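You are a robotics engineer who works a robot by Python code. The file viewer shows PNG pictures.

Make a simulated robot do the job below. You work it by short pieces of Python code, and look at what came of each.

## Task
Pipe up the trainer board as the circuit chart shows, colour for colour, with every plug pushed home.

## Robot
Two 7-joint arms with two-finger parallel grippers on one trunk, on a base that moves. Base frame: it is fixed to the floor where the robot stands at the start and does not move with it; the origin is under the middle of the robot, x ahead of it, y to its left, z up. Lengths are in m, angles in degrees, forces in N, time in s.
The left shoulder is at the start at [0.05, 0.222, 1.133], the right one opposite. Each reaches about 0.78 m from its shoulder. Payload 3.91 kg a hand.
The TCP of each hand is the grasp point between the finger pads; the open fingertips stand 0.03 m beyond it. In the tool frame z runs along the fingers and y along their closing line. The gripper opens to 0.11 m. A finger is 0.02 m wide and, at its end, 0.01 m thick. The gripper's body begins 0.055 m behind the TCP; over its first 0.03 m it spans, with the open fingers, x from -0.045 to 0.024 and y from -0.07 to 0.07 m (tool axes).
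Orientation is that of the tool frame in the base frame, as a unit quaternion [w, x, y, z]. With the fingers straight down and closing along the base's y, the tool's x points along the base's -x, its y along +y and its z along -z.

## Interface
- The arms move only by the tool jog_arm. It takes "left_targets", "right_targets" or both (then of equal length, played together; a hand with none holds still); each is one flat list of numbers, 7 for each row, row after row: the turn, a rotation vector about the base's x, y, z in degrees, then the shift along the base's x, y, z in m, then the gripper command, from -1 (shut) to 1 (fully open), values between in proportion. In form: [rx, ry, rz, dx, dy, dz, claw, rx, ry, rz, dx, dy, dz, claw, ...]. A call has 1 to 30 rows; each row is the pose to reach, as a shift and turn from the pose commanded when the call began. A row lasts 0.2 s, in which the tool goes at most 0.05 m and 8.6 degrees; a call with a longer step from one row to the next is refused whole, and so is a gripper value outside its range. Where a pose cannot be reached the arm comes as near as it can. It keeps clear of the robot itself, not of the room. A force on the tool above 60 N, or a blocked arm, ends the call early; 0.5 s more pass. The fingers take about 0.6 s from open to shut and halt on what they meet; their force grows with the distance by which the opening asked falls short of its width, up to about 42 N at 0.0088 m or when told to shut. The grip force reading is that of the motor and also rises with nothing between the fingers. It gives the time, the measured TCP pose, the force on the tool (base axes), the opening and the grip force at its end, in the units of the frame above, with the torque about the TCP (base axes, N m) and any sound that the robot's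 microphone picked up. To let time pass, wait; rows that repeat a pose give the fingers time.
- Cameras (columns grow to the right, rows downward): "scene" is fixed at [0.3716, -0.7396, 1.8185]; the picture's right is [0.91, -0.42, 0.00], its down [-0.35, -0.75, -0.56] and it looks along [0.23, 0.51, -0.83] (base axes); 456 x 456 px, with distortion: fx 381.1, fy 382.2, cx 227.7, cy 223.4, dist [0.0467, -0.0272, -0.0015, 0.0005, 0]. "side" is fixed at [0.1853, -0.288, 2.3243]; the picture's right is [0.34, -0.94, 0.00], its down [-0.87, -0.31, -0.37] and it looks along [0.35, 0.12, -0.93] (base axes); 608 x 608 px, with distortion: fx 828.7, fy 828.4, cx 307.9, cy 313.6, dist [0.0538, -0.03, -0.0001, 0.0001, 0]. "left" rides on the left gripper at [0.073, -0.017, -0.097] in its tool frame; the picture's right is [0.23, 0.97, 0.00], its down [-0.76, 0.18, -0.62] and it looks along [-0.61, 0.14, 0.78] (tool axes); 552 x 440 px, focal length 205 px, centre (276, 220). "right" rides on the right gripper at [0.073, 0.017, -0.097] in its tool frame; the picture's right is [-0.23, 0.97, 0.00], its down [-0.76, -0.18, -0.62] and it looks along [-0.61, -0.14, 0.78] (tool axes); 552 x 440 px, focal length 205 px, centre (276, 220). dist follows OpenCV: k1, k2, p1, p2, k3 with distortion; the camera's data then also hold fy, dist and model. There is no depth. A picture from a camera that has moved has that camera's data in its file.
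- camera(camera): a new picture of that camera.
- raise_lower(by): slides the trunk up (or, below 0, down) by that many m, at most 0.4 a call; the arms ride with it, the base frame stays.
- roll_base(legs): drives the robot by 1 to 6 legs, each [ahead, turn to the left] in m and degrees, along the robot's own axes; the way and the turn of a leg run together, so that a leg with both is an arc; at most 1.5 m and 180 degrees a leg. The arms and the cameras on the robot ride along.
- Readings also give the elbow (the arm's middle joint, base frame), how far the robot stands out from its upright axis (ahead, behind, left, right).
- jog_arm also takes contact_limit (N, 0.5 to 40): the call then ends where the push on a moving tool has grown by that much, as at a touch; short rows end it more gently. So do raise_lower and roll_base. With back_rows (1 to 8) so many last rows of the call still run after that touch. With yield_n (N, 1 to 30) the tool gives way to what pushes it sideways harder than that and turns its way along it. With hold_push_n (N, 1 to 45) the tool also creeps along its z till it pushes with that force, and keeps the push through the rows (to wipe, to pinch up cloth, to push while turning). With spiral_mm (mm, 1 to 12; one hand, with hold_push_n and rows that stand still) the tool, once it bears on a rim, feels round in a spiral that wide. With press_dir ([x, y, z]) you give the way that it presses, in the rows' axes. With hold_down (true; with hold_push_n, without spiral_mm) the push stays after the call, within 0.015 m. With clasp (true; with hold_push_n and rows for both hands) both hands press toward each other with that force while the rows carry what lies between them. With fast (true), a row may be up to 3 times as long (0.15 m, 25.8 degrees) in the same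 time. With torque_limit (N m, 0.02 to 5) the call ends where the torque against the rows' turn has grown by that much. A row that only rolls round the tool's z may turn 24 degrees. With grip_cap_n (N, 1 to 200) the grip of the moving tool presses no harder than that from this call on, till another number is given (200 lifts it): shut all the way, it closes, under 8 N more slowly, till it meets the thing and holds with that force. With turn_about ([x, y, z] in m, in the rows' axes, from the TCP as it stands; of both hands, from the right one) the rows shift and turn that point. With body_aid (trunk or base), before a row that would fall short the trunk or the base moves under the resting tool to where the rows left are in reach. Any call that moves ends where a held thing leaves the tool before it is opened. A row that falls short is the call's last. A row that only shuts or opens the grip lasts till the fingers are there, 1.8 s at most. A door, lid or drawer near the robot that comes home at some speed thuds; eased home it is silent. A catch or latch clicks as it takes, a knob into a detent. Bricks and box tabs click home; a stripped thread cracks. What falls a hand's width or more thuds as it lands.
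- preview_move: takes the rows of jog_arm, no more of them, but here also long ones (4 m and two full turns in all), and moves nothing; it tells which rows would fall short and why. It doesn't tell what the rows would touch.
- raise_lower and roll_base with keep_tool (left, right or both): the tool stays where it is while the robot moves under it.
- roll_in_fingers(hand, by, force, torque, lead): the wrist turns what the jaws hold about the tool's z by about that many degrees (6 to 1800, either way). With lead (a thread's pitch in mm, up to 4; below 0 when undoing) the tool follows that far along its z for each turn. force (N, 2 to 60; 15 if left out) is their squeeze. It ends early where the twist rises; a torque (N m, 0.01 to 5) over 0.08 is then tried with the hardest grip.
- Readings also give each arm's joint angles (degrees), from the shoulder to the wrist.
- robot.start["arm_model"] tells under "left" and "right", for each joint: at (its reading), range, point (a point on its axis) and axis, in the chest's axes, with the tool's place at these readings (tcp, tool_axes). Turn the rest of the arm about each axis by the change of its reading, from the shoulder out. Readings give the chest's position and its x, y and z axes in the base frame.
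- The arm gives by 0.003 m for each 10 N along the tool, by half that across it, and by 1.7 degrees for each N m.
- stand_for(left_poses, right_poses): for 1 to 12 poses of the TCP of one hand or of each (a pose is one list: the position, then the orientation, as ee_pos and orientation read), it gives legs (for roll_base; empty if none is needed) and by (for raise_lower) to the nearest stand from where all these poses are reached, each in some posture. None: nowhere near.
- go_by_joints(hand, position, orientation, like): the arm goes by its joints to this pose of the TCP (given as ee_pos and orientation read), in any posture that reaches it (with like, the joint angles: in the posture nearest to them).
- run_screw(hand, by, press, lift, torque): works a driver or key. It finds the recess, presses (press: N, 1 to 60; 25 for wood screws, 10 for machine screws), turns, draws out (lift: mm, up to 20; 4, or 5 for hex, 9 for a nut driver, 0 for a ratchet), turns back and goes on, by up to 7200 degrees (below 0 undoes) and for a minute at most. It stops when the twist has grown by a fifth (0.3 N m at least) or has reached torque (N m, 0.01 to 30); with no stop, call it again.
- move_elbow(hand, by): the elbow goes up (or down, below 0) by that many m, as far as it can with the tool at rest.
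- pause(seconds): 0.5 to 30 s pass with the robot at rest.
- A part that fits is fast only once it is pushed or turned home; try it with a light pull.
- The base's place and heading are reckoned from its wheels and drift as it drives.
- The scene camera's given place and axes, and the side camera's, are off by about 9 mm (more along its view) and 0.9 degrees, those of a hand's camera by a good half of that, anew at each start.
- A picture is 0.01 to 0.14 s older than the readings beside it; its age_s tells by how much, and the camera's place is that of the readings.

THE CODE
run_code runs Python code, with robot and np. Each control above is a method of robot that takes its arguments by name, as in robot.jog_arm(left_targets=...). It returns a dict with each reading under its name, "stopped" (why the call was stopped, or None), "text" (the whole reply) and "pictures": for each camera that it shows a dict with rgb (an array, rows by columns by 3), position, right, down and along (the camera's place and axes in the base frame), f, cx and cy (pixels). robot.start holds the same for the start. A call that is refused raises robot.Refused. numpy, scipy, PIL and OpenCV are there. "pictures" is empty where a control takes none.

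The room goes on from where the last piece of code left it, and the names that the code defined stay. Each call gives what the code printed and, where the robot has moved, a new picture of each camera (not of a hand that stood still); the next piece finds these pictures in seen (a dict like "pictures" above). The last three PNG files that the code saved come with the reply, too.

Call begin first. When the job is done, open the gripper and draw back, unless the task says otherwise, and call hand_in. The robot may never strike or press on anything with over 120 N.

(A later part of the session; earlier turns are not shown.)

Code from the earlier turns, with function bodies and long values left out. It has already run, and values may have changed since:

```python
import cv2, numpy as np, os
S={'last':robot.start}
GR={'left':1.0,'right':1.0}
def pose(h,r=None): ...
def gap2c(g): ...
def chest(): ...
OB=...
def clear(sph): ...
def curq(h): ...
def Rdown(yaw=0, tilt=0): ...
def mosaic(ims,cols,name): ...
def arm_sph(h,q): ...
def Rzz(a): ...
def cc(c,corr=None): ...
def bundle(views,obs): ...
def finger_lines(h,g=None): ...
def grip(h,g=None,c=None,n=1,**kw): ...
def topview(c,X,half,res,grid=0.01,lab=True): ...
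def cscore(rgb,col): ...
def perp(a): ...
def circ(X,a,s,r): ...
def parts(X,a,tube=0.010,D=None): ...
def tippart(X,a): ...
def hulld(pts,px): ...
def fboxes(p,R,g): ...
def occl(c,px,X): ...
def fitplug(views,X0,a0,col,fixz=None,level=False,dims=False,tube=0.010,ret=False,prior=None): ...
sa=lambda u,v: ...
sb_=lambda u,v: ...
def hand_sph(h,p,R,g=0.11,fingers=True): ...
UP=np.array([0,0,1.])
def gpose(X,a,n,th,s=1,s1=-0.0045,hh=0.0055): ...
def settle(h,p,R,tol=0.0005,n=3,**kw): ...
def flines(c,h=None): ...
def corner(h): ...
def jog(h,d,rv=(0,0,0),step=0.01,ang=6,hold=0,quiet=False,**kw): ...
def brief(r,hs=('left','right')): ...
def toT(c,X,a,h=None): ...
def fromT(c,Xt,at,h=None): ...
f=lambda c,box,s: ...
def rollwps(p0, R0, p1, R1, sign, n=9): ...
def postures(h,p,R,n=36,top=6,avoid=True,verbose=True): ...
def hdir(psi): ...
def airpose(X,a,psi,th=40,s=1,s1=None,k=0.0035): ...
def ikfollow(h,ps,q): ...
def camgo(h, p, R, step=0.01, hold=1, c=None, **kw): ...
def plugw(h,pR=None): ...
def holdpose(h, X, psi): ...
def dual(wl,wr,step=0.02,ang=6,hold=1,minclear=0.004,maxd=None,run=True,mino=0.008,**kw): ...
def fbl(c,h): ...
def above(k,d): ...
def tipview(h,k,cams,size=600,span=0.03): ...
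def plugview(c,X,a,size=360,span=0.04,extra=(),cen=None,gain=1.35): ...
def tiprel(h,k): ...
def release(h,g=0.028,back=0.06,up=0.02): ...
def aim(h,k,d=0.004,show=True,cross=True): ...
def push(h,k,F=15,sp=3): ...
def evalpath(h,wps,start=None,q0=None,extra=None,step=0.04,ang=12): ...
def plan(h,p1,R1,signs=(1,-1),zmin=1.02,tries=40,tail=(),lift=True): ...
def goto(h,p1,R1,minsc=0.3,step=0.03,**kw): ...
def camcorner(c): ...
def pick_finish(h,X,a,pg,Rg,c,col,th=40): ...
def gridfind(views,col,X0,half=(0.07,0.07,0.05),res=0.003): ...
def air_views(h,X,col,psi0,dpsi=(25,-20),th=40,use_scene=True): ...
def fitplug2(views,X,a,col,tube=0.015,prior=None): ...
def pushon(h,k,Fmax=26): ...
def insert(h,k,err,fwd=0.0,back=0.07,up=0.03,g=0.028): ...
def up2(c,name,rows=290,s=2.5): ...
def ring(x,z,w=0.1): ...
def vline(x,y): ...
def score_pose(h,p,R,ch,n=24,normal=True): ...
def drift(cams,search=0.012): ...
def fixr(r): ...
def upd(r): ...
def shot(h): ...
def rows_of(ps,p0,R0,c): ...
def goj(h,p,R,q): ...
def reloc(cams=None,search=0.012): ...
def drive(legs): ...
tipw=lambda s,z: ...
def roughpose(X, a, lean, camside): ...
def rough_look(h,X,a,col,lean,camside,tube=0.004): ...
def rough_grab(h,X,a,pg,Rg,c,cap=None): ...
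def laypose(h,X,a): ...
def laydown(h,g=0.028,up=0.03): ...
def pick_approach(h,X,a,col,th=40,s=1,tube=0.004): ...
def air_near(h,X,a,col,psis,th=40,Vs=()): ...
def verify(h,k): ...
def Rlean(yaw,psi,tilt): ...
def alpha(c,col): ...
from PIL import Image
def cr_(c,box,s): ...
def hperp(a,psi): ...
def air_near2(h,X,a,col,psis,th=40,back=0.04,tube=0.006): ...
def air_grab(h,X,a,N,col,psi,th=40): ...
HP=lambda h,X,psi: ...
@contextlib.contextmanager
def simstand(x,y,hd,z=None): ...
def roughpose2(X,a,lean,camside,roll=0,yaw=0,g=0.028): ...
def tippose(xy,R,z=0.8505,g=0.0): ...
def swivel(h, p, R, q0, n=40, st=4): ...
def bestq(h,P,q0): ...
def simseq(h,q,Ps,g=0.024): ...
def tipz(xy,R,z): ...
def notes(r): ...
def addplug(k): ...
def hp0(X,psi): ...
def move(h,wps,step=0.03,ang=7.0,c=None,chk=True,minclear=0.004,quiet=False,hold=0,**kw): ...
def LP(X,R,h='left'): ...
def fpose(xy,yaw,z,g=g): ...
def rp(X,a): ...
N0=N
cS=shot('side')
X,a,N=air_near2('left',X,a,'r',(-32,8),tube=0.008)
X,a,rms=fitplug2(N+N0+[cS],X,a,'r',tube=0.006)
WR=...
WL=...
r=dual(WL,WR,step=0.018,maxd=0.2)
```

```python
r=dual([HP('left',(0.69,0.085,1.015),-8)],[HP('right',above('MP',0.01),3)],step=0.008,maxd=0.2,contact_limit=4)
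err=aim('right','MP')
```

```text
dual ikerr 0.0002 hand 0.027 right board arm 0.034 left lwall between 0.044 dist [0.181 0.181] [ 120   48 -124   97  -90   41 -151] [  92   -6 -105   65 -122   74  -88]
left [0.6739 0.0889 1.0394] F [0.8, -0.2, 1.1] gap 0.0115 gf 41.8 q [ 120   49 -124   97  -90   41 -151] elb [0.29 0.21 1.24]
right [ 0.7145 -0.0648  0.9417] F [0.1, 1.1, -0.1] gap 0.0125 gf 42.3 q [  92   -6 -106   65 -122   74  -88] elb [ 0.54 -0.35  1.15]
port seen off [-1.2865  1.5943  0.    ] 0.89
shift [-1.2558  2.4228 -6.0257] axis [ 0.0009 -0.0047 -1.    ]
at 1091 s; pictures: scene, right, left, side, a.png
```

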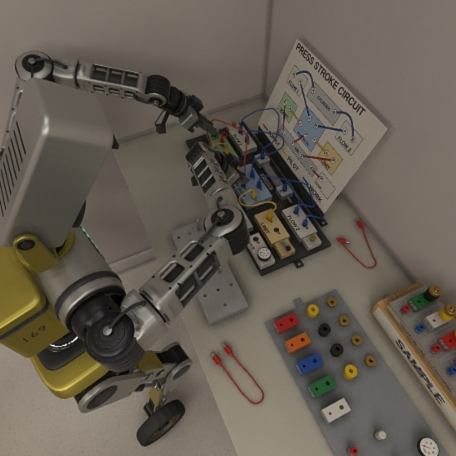

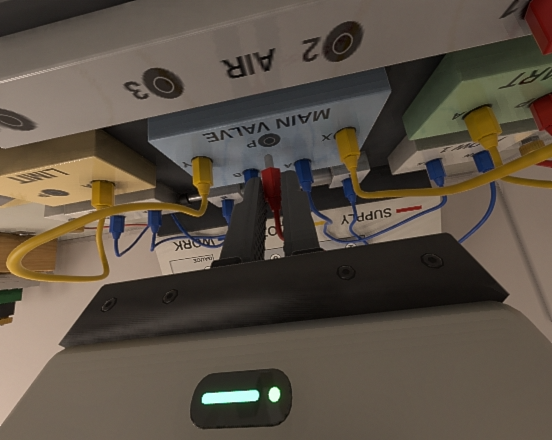

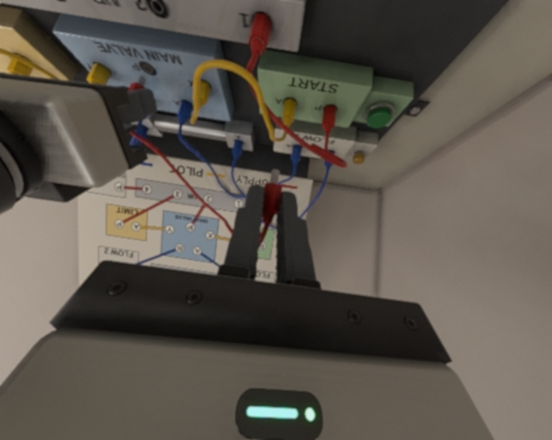

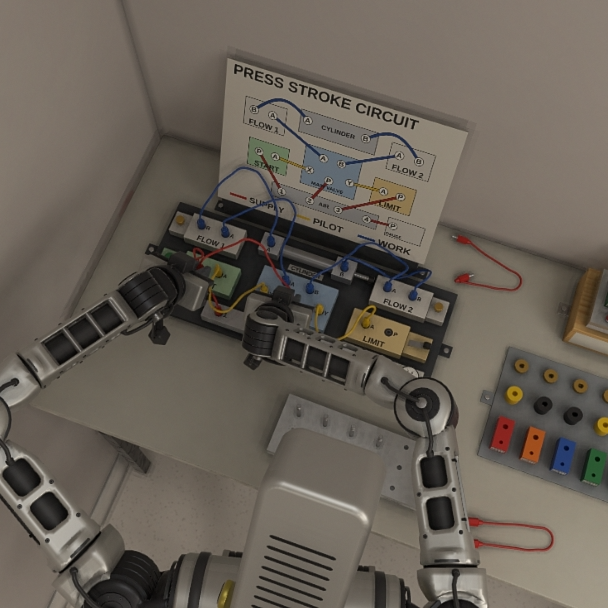

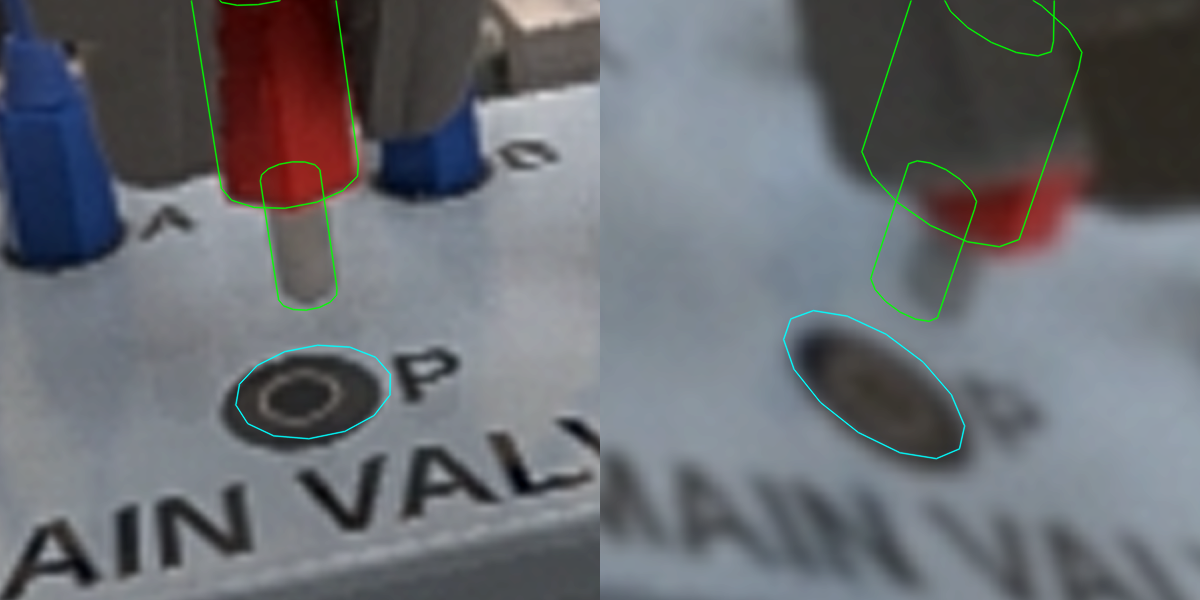

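```python
insert('right','MP',err,fwd=0.0012,back=0.07,up=0.02,g=0.026)
addplug('MP')
```

```text
start [0.5546 1.8646 2.0704]
NOTE ['the right tool went since the first touch: [-0.001, -0.0002, -0.0085]', 'heard: snap', 'stopped in row 10 (right hand): it sank and bears again, or is held from two sides; the commanded pose is now the measured one']
after push [  0.3051   1.5043 -12.7911] [-3.8, -2.2, 2.8] 0.0122
verify MP: depth -12.8, pushed -12.8 at 16.5 N, pulled -12.8 at -3.4 N
at 1104 s; pictures: scene, right, side
```

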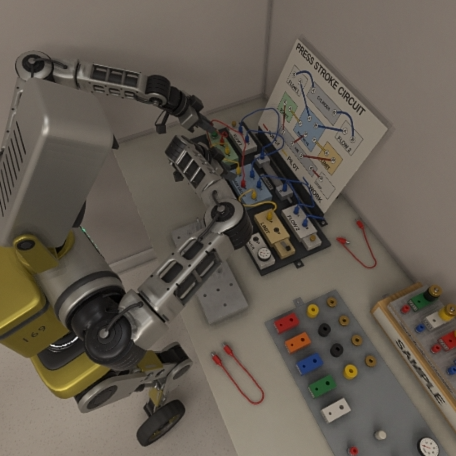

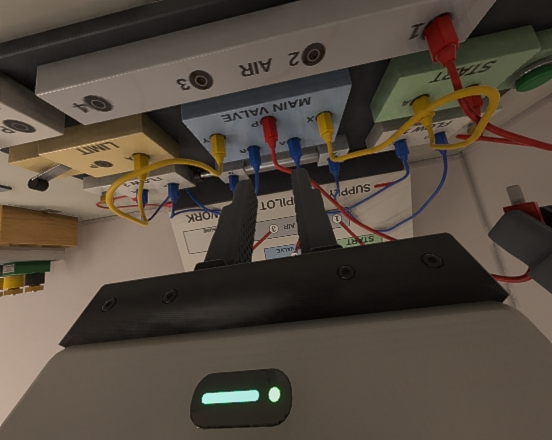

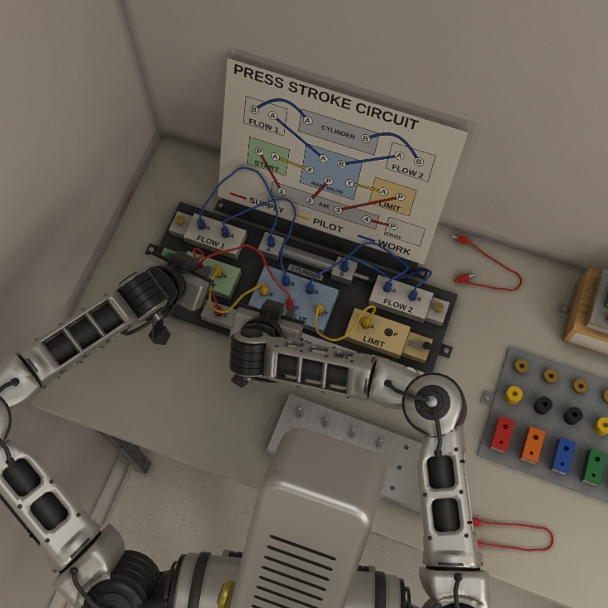

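```python
pr_,Rr=pose('right')
move('right',[(pr_+[-0.005,0,0.05],Rr),(np.array([0.66,-0.14,1.06]),Rdown(25,40)),(np.array([0.67,-0.22,1.04]),Rdown(45,40))],quiet=True)
W=[HP('left',(0.665,0.03,1.01),-6),HP('left',(0.655,-0.02,0.97),-5),HP('left',(0.66,-0.022,0.93),-5),HP('left',above('A2',0.01),-5)]
r=move('left',W,step=0.012,hold=1,contact_limit=4)
err=aim('left','A2')
```

```text
check left ikerr 0.0001 hand 0.027 board arm 0.039 lwall other 0.093 q [ 109.   35. -126.  107. -125.   41. -106.]
left [ 0.6563 -0.0197  0.9396] F [0.1, 0.0, -0.7] gap 0.0115 gf 42.0 q [ 108   36 -125  108 -125   42 -107] elb [0.36 0.18 1.21]
port seen off [-3.2558  1.4923  0.    ] 0.54
shift [ 0.0051  0.378  -4.2902] axis [ 0.0016 -0.002  -1.    ]
at 1114 s; pictures: scene, right, left, side, a.png
```

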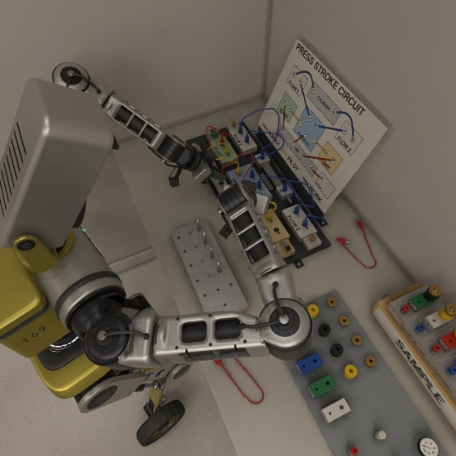

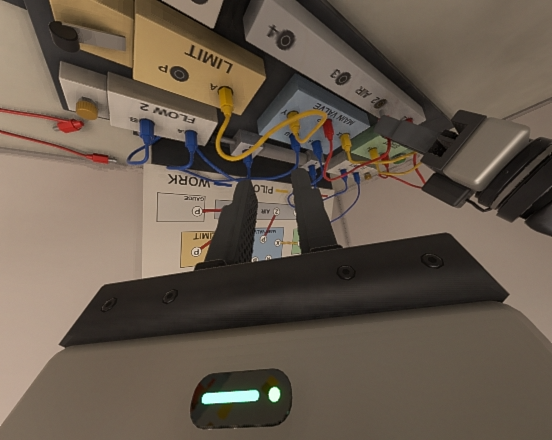

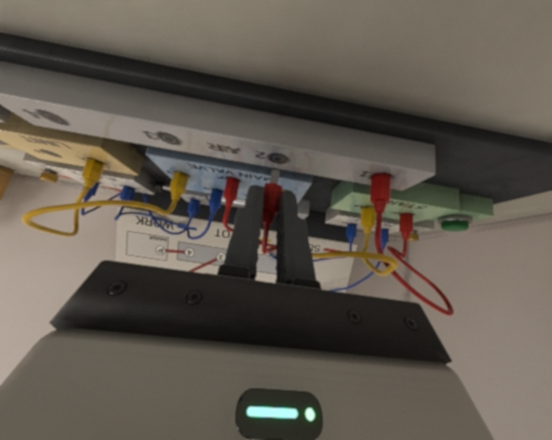

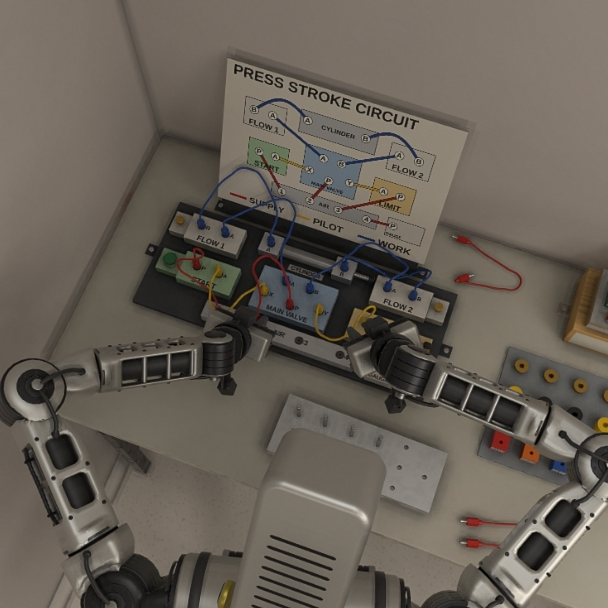

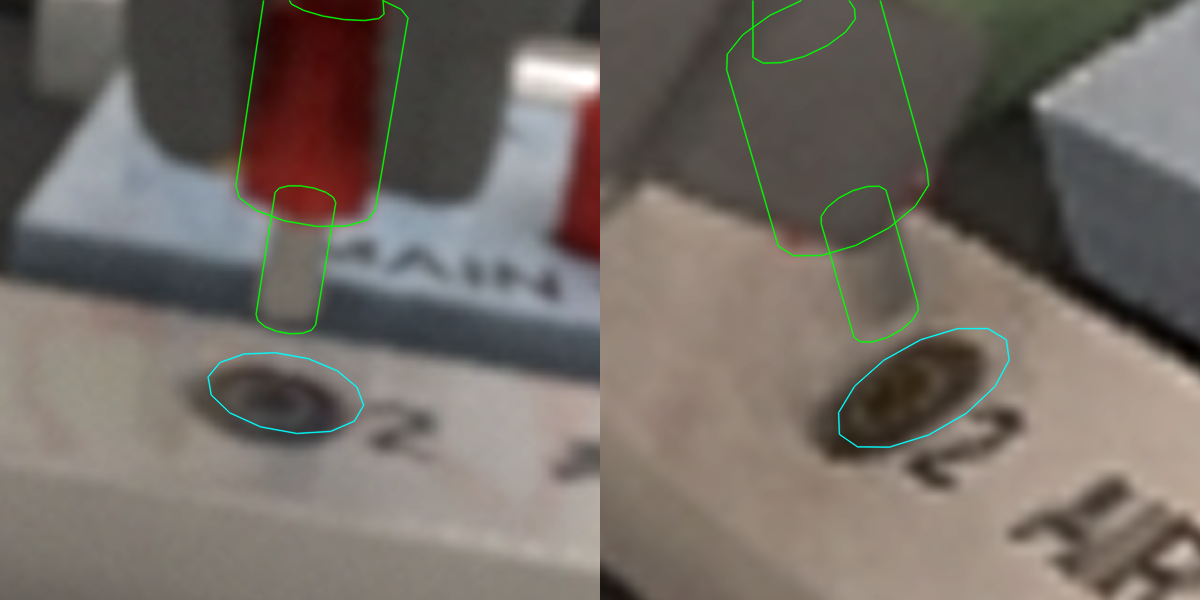

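```python
insert('left','A2',err,fwd=-0.001,back=0.06,up=0.03,g=0.026)
addplug('A2'); print(clear(arm_sph('left',curq('left'))))
```

```text
start [-2.0111 -0.2147  1.9862]
NOTE ['the left tool went since the first touch: [-0.0009, 0.0, -0.0084]', 'heard: snap', 'stopped in row 10 (left hand): it sank and bears again, or is held from two sides; the commanded pose is now the measured one']
after push [ -1.5531   0.0401 -12.7371] [-3.5, -1.0, 1.5] 0.0115
verify A2: depth -12.7, pushed -12.8 at 16.3 N, pulled -12.7 at -2.6 N
(0.05116141229817607, 'lwall')
at 1127 s; pictures: scene, left, side
```

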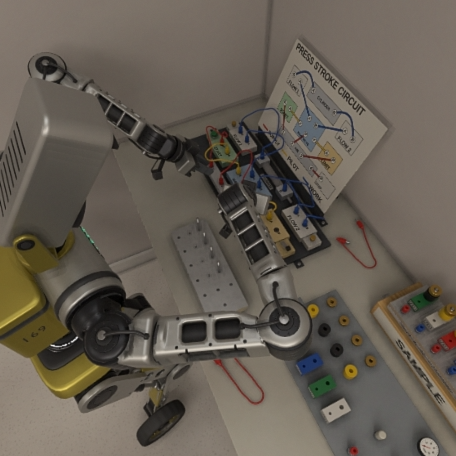

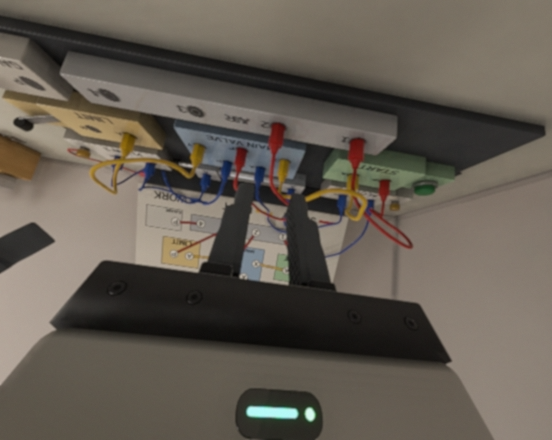

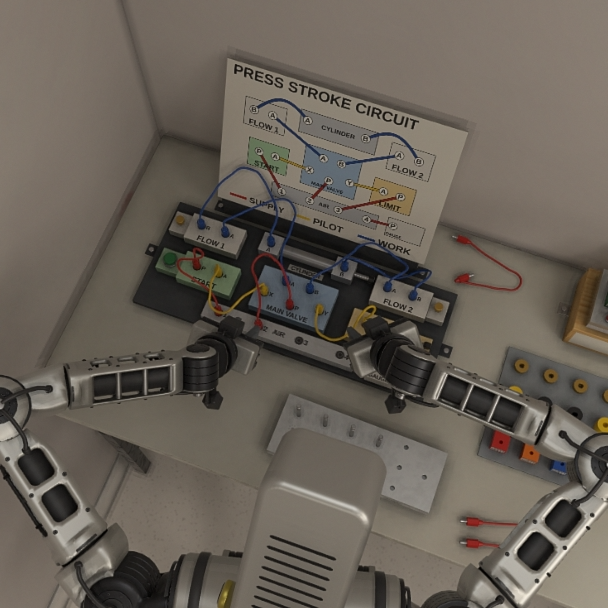

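```python
pl,Rl=pose('left')
move('left',[(pl+[-0.005,0,0.06],Rl),(np.array([0.65,-0.01,1.13]),Rdown(-5,40))],quiet=True)
move('right',[(np.array([0.70,-0.28,1.08]),Rdown(25,35)),(np.array([0.82,-0.38,1.04]),Rdown(5,25))],hold=2)
c=shot('right'); c2=shot('side')
mosaic([topview(c,np.array([0.93,-0.39,0.855]),0.1,0.0003),topview(c2,np.array([0.93,-0.39,0.855]),0.1,0.0003)],2,'a.png')
```

```text
check right ikerr 0.0000 hand 0.106 ctlR arm 0.216 pegs other 0.125 q [ 104.   42. -100.   78.  -98.   74. -134.]
right [ 0.821  -0.3824  1.0392] F [0.9, 0.8, -0.2] gap 0.0261 gf 0.0 q [ 104   42 -100   78  -98   74 -134] elb [ 0.53 -0.59  1.2 ]
at 1131 s; pictures: scene, right, left, side, a.png
```

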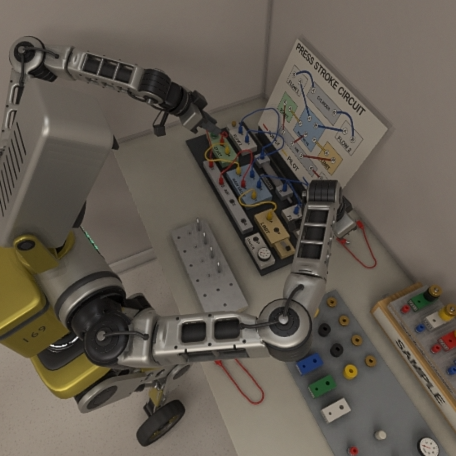

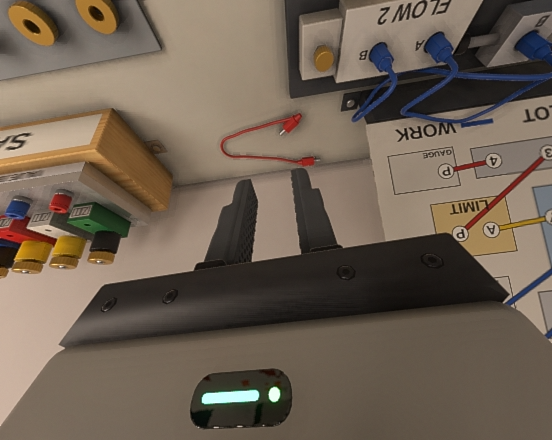

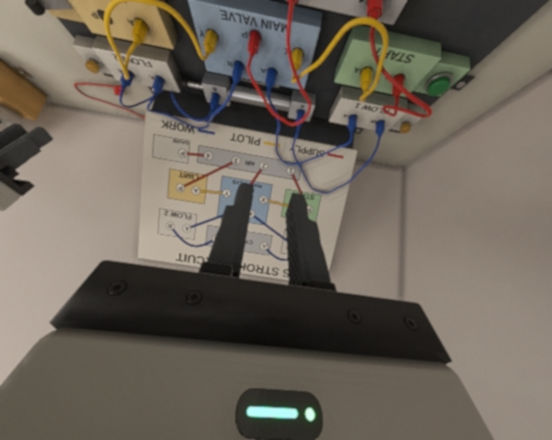

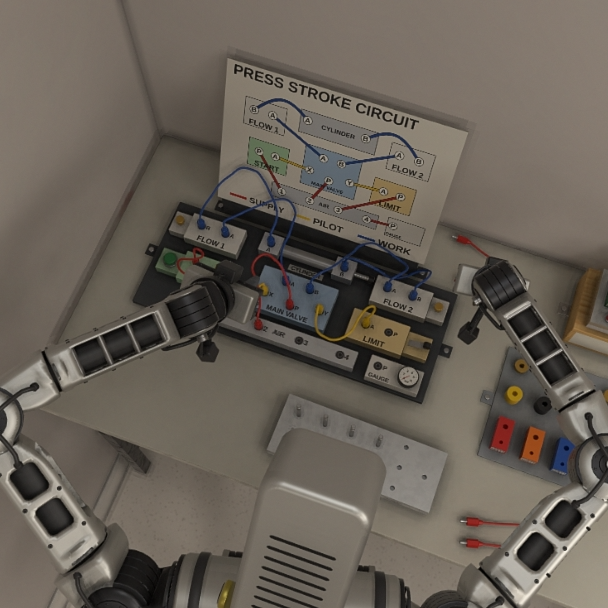

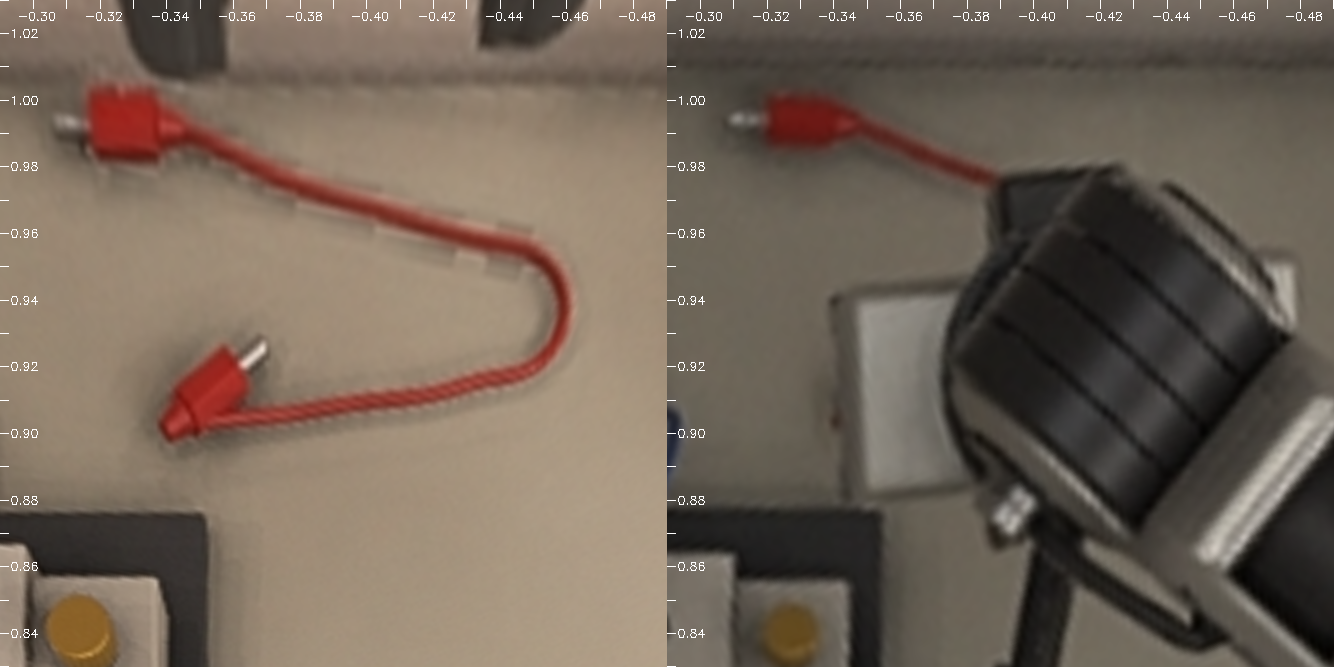

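```python
OB['knob2']=([0.83,-0.326,0.8],[0.853,-0.303,0.8945]); OB['flow2']=([0.79,-0.335,0.8],[0.86,-0.2,0.8853]); OB['base']=([0.64,-0.355,0.8],[0.877,0.225,0.863])
GR['right']=gap2c(0.002); Rk=Rdown(15,25)
def tp(x,y,z=0.8515,R=None): return tippose((x,y),Rk if R is None else R,z,0.002)
print(simseq('right',curq('right'),[tp(0.925,-0.415,0.90),tp(0.925,-0.415),tp(0.83,-0.44)]),[clear(hand_sph('right',*tp(*xy),0.002,fingers=False)) for xy in[(0.925,-0.415),(0.83,-0.44)]])
move('right',[tp(0.925,-0.415,0.90),tp(0.925,-0.415,0.862)],step=0.015,hold=1)
r=jog('right',[0,0,-0.015],step=0.0015,contact_limit=3); c=shot('right'); print(camcorner(c),corner('right'))
```

```text
([(0.017, 0.132, 6), (0.02, 0.101, 6), (0.0, 0.092, 4)], array([  89.1779,   49.0147, -106.7382,   75.5647,  -99.3684,   50.9122, -148.6623])) [(0.03335239889504486, 'ctlR'), (0.03966372557542107, 'sample')]
check right ikerr 0.0119 hand 0.014 table arm 0.104 sample other 0.285 q [  84.   28.  -97.   37.  -90.   54. -170.]
Traceback (most recent call last):
  File "code210", line 5, in <module>
    move('right',[tp(0.925,-0.415,0.90),tp(0.925,-0.415,0.862)],step=0.015,hold=1)
    ~~~~^^^^^^^^^^^^^^^^^^^^^^^^^^^^^^^^^^^^^^^^^^^^^^^^^^^^^^^^^^^^^^^^^^^^^^^^^^
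  File "code155", line 6, in move
    if we>0.003 or wh[0]<minclear or wa[0]<0.015 or wo<0.005: raise RuntimeError('check failed %s %s %s %s'%(we,wh,wa,wo))
                                                              ^^^^^^^^^^^^^^^^^^^^^^^^^^^^^^^^^^^^^^^^^^^^^^^^^^^^^^^^^^^^
RuntimeError: check failed 0.011870820102930179 (0.014315704195109417, 'table') (0.10412421641306145, 'sample') 0.2853433331198047
at 1131 s; pictures: none, as the robot has not moved
```

```python
for yaw,tilt in[(-10,28),(-20,30),(-35,32)]:
    Rk=Rlean(yaw,0,tilt)
    print(yaw,simseq('right',curq('right'),[tp(0.925,-0.415,0.90),tp(0.925,-0.415),tp(0.83,-0.44)]),[clear(hand_sph('right',*tp(*xy),0.002,fingers=False)) for xy in[(0.925,-0.415),(0.83,-0.44)]])
Rk=Rlean(-12,0,29)
move('right',[tp(0.925,-0.415,0.90),tp(0.925,-0.415,0.862)],step=0.015,hold=1)
r=jog('right',[0,0,-0.015],step=0.0015,contact_limit=3); c=shot('right'); print(camcorner(c),corner('right'))
```

```text
-10 ([(0.0, 0.134, 32), (0.0, 0.109, 31), (0.0, 0.109, 40)], array([  88.8507,   48.4879, -106.6786,   79.6072, -111.5046,   54.4146, -114.2746])) [(0.034923899000503064, 'ctlR'), (0.03753604319633032, 'tray')]
-20 ([(0.0, 0.137, 40), (0.0, 0.108, 38), (0.0, 0.108, 40)], array([  88.4952,   49.7089, -106.5367,   81.7949, -114.9098,   53.5525, -101.7164])) [(0.0273154690413164, 'ctlR'), (0.03151353460647101, 'tray')]
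-35 ([(0.0, 0.135, 42), (0.0, 0.106, 43), (0.0, 0.108, 41)], array([  87.7612,   51.1091, -105.8973,   84.0672, -118.6193,   52.9878,  -84.2334])) [(0.023392925182390337, 'ctlR'), (0.02343472038694173, 'tray')]
check right ikerr 0.0002 hand 0.014 table arm 0.114 sample other 0.285 q [  84.   27. -100.   39.  -99.   53. -136.]
right [ 0.9185 -0.4144  0.8944] F [-1.6, 0.1, -0.3] gap 0.0 gf 30.1 q [  84   28  -99   39  -99   53 -137] elb [ 0.56 -0.52  1.12]
right [ 0.9182 -0.4146  0.881 ] F [0.5, -0.3, 2.1] gap 0.0 gf 30.1 q [  83   27  -99   38  -99   52 -137] elb [ 0.56 -0.52  1.11]
[ 0.9243 -0.4131  0.8506] [ 0.9242 -0.4124  0.85  ]
at 1136 s; pictures: scene, right, side
```

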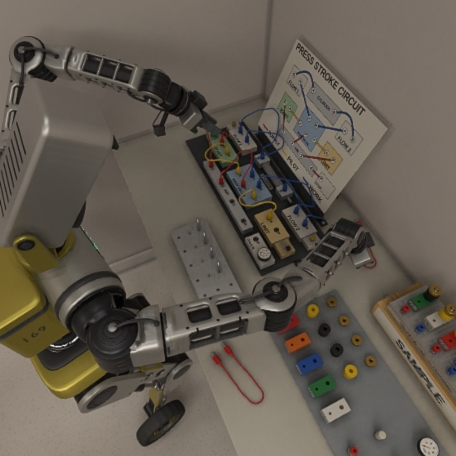

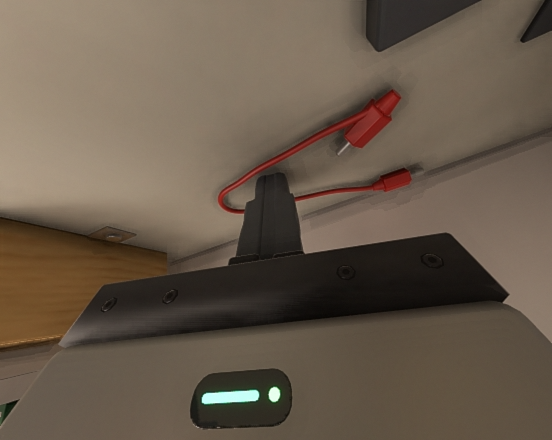

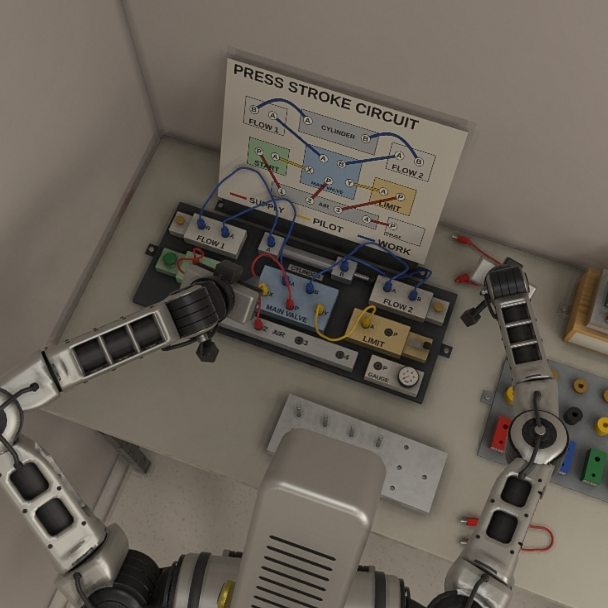

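```python
jog('right',[0,0,0.002],quiet=True); print(corner('right'))
r=jog('right',[-0.075,-0.035,0],step=0.005,contact_limit=4); print(corner('right'))
c=shot('right'); Image.fromarray(topview(c,np.array([0.90,-0.39,0.855]),0.1,0.0003)).save('a.png')
```

```text
[ 0.9242 -0.4123  0.8501]
right [ 0.8434 -0.45    0.883 ] F [1.8, 0.7, 3.1] gap 0.0 gf 30.2 q [  86   47 -104   74 -112   52 -116] elb [ 0.53 -0.62  1.13]
[ 0.8495 -0.4479  0.852 ]
at 1141 s; pictures: scene, right, side, a.png
```

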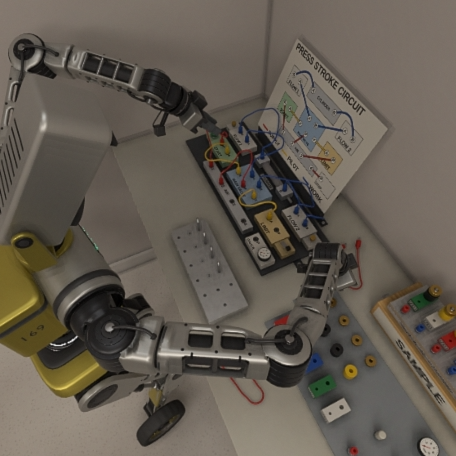

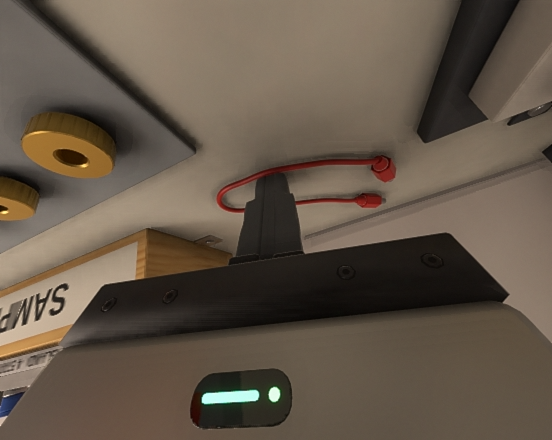

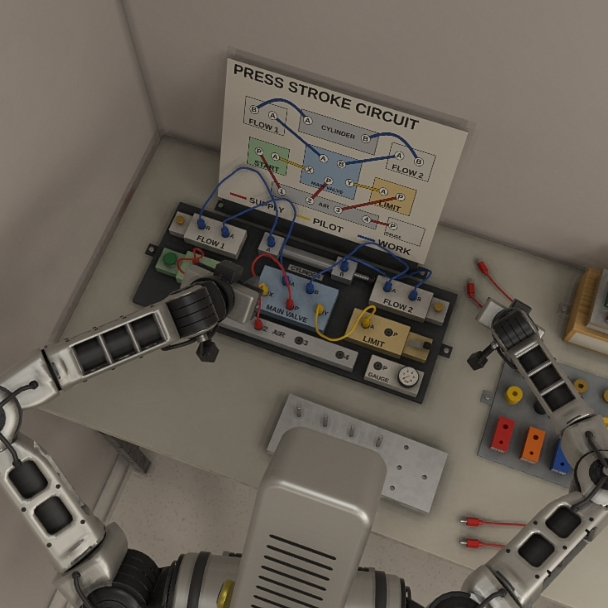

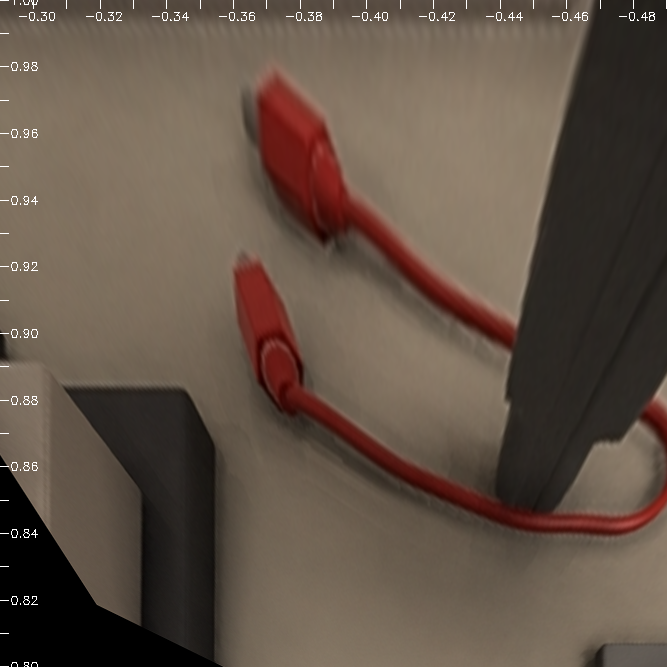

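```python
jog('right',[0.005,0,0.002],quiet=True); jog('right',[0,0,0.06],step=0.02,quiet=True); grip('right',0.028)
move('right',[(np.array([0.84,-0.46,1.03]),Rdown(0,25))],hold=2,quiet=True)
c=shot('right'); c2=shot('side')
XN,aN,rms=fitplug([c],np.array([0.898,-0.37,0.855]),hdir(18),'r',level=True,fixz=0.855,tube=0.003); print(XN,aN,rms)
XF,aF,rms=fitplug([c],np.array([0.95,-0.378,0.855]),hdir(37),'r',level=True,fixz=0.855,tube=0.003); print(XF,aF,rms)
mosaic([topview(c,np.array([0.89,-0.43,0.855]),0.12,0.0004),plugview(c,XF,aF,600,0.06)],2,'a.png')
for X_,a_ in((XN,aN),(XF,aF)):
    pg,Rg=gpose(X_,a_,UP,40); print(clear(hand_sph('right',pg,Rg,0.028,fingers=False))); plan('right',pg+[0,0,0.03],Rg,tries=10,tail=[(pg+[0,0,0.02],Rg)])
```

```text
[ 0.8955 -0.3701  0.855 ] [0.9664 0.257  0.    ] 0.18204730650176773
[ 0.9468 -0.3813  0.855 ] [0.697 0.717 0.   ] 0.12824308285544866
Traceback (most recent call last):
  File "code213", line 6, in <module>
    mosaic([topview(c,np.array([0.89,-0.43,0.855]),0.12,0.0004),plugview(c,XF,aF,600,0.06)],2,'a.png')
    ~~~~~~^^^^^^^^^^^^^^^^^^^^^^^^^^^^^^^^^^^^^^^^^^^^^^^^^^^^^^^^^^^^^^^^^^^^^^^^^^^^^^^^^^^^^^^^^^^^
  File "code9", line 10, in mosaic
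    Image.fromarray(np.vstack([np.hstack(ims[i:i+cols]) for i in range(0,len(ims),cols)])).save(name)
                               ~~~~~~~~~^^^^^^^^^^^^^^^
ValueError: all the input array dimensions except for the concatenation axis must match exactly, but along dimension 0, the array at index 0 has size 601 and the array at index 1 has size 600
at 1144 s; pictures: scene, right, side
```

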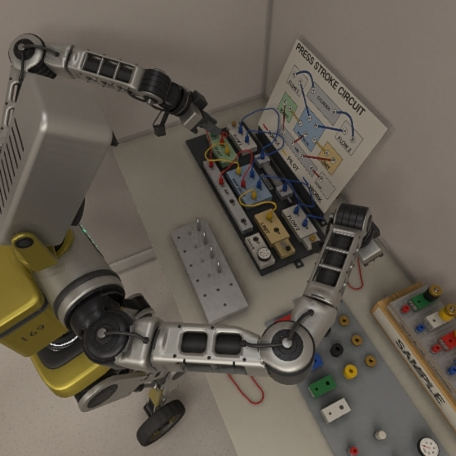

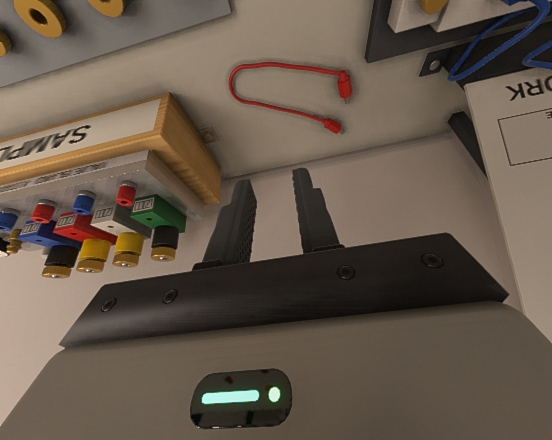

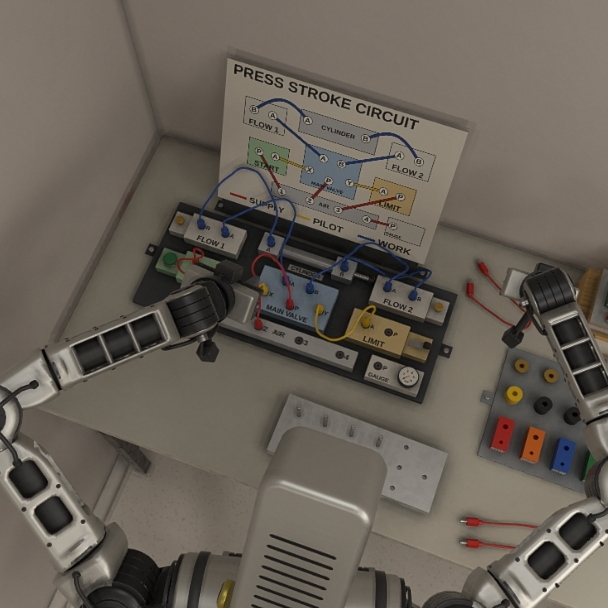

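```python
Image.fromarray(topview(c,np.array([0.89,-0.45,0.855]),0.14,0.0004)).save('a.png')
for th,yaw in((40,0),(40,-8),(44,-8)):
    pg,Rg=gpose(XF,Rzz(yaw)@aF,UP,th); print(th,yaw,clear(hand_sph('right',pg,Rg,0.028,fingers=False)),clear(hand_sph('right',pg,Rg,0.028,fingers=False)[:45])); plan('right',pg+[0,0,0.03],Rg,tries=10,tail=[(pg+[0,0,0.02],Rg)])
```

```text
40 0 (0.026023303446340528, 'sample') (0.026023303446340528, 'sample')
plan right 0.47 {'q': array([ 72,  31, -73,  29, -64,  43, -55]), 'hand': 0.022, 'arm': 0.024, 'other': 0.335, 'body': 0.305, 'jm': 27, 'sg': 1}
40 -8 (0.025030064874485104, 'ctlR') (0.025030064874485104, 'ctlR')
plan right 0.94 {'q': array([ 71,  35, -78,  42, -76,  34, -33]), 'hand': 0.022, 'arm': 0.042, 'other': 0.33, 'body': 0.304, 'jm': 40, 'sg': 1}
44 -8 (0.0242060485142955, 'ctlR') (0.0242060485142955, 'ctlR')
plan right 0.94 {'q': array([ 74,  33, -79,  38, -77,  38, -32]), 'hand': 0.022, 'arm': 0.05, 'other': 0.33, 'body': 0.304, 'jm': 36, 'sg': 1}
at 1144 s; pictures: a.png
```

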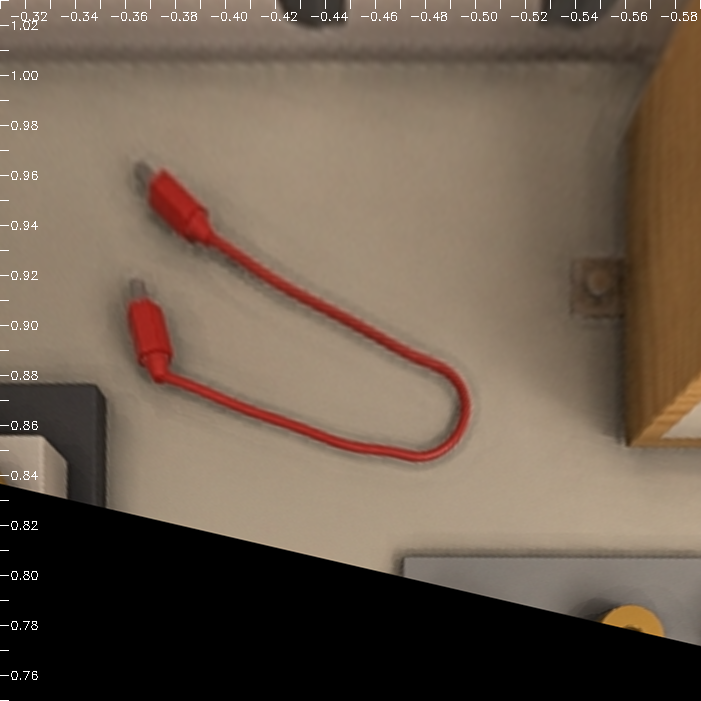

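```python
X,a=XF,hdir(40); pg,Rg=gpose(X,a,UP,40)
goto('right',pg+[0,0,0.03],Rg,signs=(1,),zmin=1.04,step=0.025)
A=pick_approach('right',X,a,'r'); print(clear(arm_sph('right',curq('right'))),curq('right'))
```

```text
plan right 0.94 {'q': array([ 72,  35, -77,  41, -73,  36, -37]), 'hand': 0.031, 'arm': 0.043, 'other': 0.328, 'body': 0.303, 'jm': 32, 'sg': 1}
right [ 0.9318 -0.3965  0.9065] F [0.5, -0.9, -0.6] gap 0.0282 gf 0.1 q [ 72  35 -76  40 -74  36 -38] elb [ 0.54 -0.56  1.08]
fit [ 0.9449 -0.3829  0.855 ] [0.7022 0.712  0.    ] 0.078
fit [ 0.9456 -0.3838  0.855 ] [0.7029 0.7113 0.    ] 0.086
off [-0.5801  1.0433 12.0629]
(0.020973282625231723, 'sample') [ 69.9  30.9 -70.3  30.5 -67.4  42.1 -53.6]
at 1152 s; pictures: scene, right, side
```

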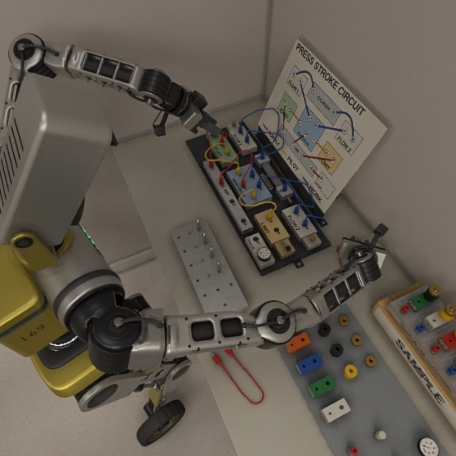

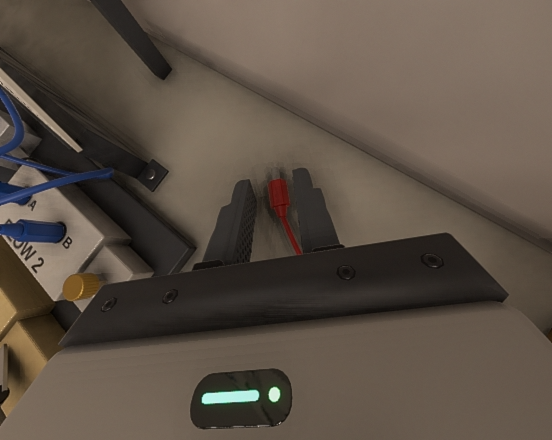

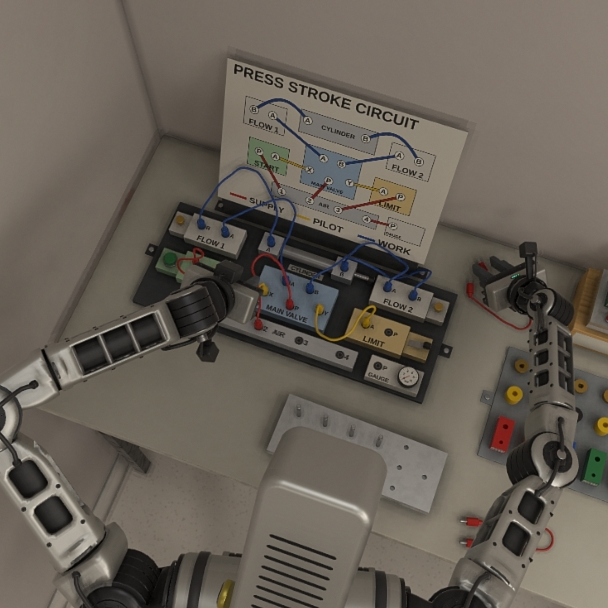

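```python
pick_finish('right',*A,'r')
```

```text
NOTE ["stopped in row 8 (right hand): the force on the tool changed by as much as was asked; the commanded pose now lies on the row's line, as far along as the tool got"]
corner [ 0.942  -0.386   0.8495] [ 0.9414 -0.3857  0.8507]
fit [ 0.9453 -0.3827  0.8555] [0.674  0.7388 0.    ] 0.143 s1 -0.0047
held [-0.0024  0.      0.0297] [ 0.642  -0.0363  0.7658]
right [ 0.9298 -0.3975  0.9064] F [0.5, 0.4, -0.3] gap 0.0135 gf 41.9 q [ 71  33 -71  34 -69  43 -51] elb [ 0.54 -0.55  1.08]
at 1157 s; pictures: scene, right, side, a.png
```

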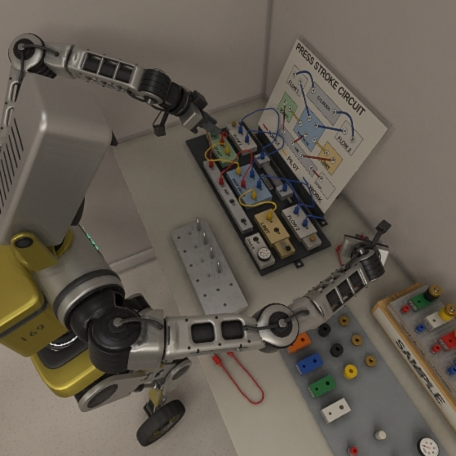

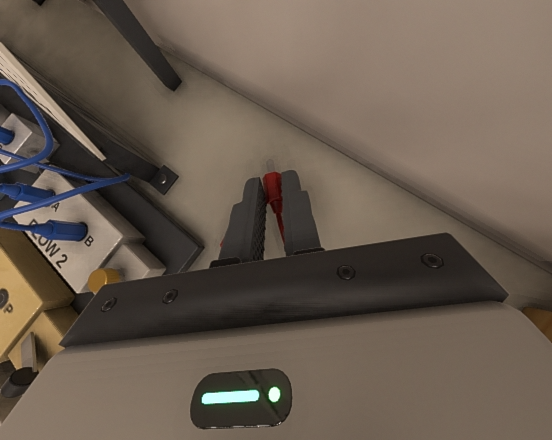

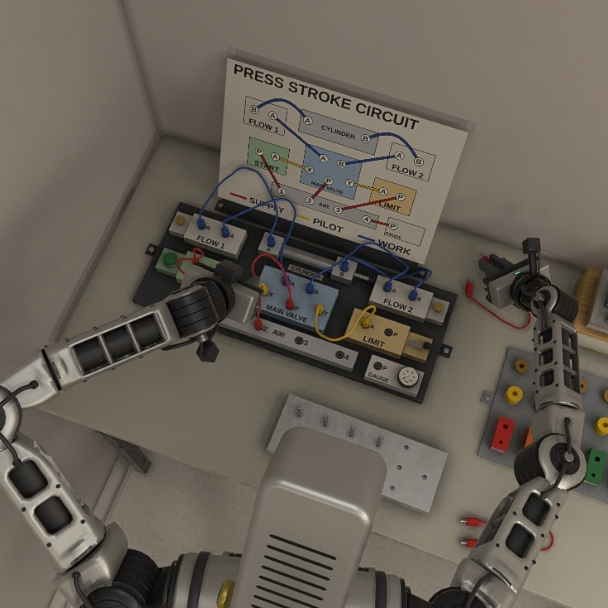

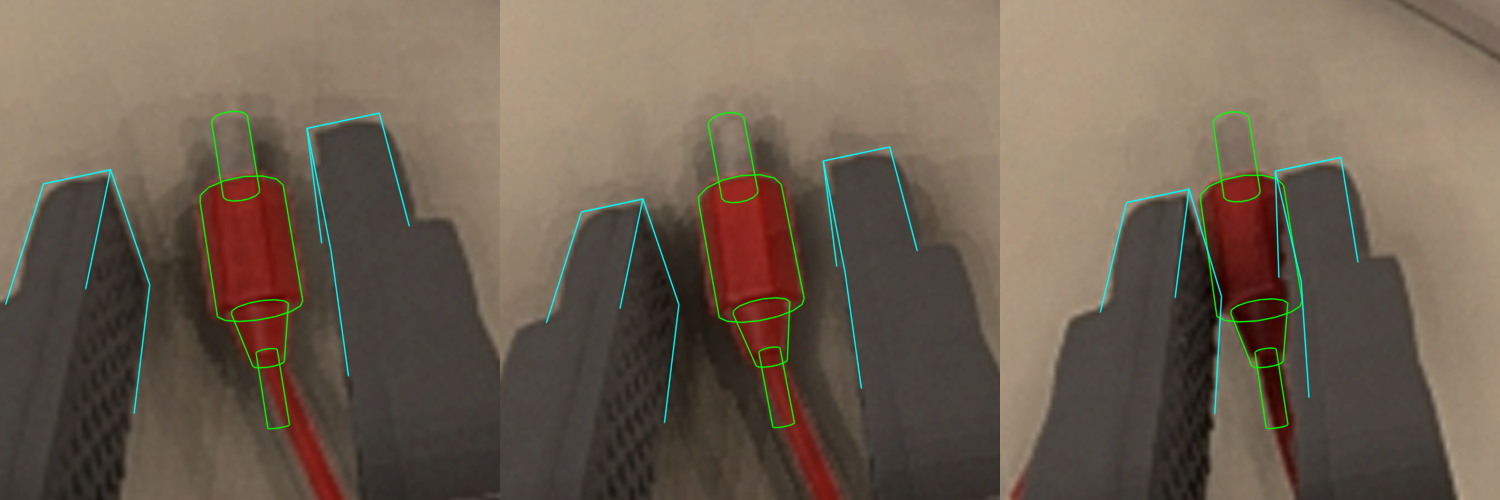

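```python
p,R=pose('right')
W=[(p+[-0.02,-0.005,0.1],Rlean(215,35,50)),(np.array([0.885,-0.41,1.12]),Rlean(205,25,50)),(np.array([0.865,-0.41,1.22]),Rlean(200,20,50)),(np.array([0.78,-0.40,1.31]),Rlean(200,20,48))]
print(simseq('right',curq('right'),W))
r=move('right',W,step=0.014,hold=1)
c0,C0=chest(); qL=curq('left'); qR=np.array([97,29,-96,98,-115,62,-124.])
for hd in(-8,0,8,14):
    with simstand(c0[0],c0[1],hd):
        print('hd',hd)
        for hh,k,psi,q in(('left','A3',-20,qL),('left','A4',-40,qL),('right','LP',10,qR),('right','GP',35,qR),('right','GP',50,qR)):
            P=hp0(above(k,-0.012),psi); o,q=simseq(hh,q,[hp0(above(k,0.08),psi),P]); print('  ',hh,k,psi,o[1],np.round(q).astype(int),clear(hand_sph(hh,*P,0.013,fingers=False)))
```

```text
([(0.0, 0.055, 42), (0.0, 0.162, 59), (0.0, 0.217, 49), (0.0, 0.252, 32)], array([122.604 ,  48.1415, -82.4492,  80.7724, -95.5419,  82.1785,  27.8759]))
check right ikerr 0.0002 hand 0.025 sample arm 0.043 sample other 0.305 q [122.  48. -82.  81. -96.  83.  28.]
right [ 0.7804 -0.3997  1.3091] F [0.0, -0.1, -0.2] gap 0.0135 gf 42.2 q [121  48 -80  81 -97  84  28] elb [ 0.5  -0.63  1.27]
hd -8
   left A3 -20 (0.0, 0.064, 13) [ 110   61 -133  125 -142   44 -103] (0.034964896893852, 'pegs')
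   left A4 -40 (0.0, 0.087, 19) [ 105   52 -127  119 -132   34 -121] (0.021902400004716594, 'pegs')
   right LP 10 (0.0, 0.09, 25) [  86    3 -103   77 -130   59 -107] (0.03530899568092563, 'pegs')
   right GP 35 (0.0, 0.079, 35) [  85   17 -101   97 -128   49 -126] (-0.0026603264279161723, 'pegs')
   right GP 50 (0.0, 0.092, 15) [  84   20 -100   93 -113   41 -154] (0.03196932235041462, 'pegs')
hd 0
   left A3 -20 (0.0, 0.076, 18) [ 106   48 -128  118 -138   41 -104] (0.034964896893852, 'pegs')
   left A4 -40 (0.0, 0.087, 23) [ 102   40 -123  111 -126   31 -126] (0.021902400004716594, 'pegs')
   right LP 10 (0.0, 0.09, 31) [  87   14 -103   87 -133   62 -101] (0.03530899568092563, 'pegs')
   right GP 35 (0.0, 0.079, 31) [  85   27 -102  105 -133   52 -120] (-0.0026603264279161723, 'pegs')
   right GP 50 (0.0, 0.092, 22) [  85   31 -100  102 -119   42 -147] (0.03196932235041462, 'pegs')
hd 8
   left A3 -20 (0.0, 0.089, 22) [ 103   37 -125  110 -133   38 -108] (0.034964896893852, 'pegs')
   left A4 -40 (0.0, 0.087, 25) [ 101   29 -121  103 -118   29 -133] (0.021902400004716594, 'pegs')
   right LP 10 (0.0, 0.09, 28) [  88   25 -104   96 -135   66  -96] (0.03530899568092563, 'pegs')
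   right GP 35 (0.0, 0.079, 27) [  86   38 -103  113 -136   54 -115] (-0.0026603264279161723, 'pegs')
   right GP 50 (0.0, 0.092, 28) [  85   42 -101  110 -124   43 -140] (0.03196932235041462, 'pegs')
hd 14
   left A3 -20 (0.0, 0.1, 24) [ 102   28 -123  104 -129   36 -112] (0.034964896893852, 'pegs')
   left A4 -40 (0.0, 0.087, 23) [ 100   20 -120   97 -111   27 -140] (0.021902400004716594, 'pegs')
   right LP 10 (0.0, 0.09, 26) [  88   34 -104  102 -137   68  -93] (0.03530899568092563, 'pegs')
   right GP 35 (0.0, 0.079, 22) [  86   47 -104  119 -139   56 -112] (-0.0026603264279161723, 'pegs')
   right GP 50 (0.0, 0.092, 25) [  85   51 -102  116 -127   44 -136] (0.03196932235041462, 'pegs')
at 1165 s; pictures: scene, right, side
```

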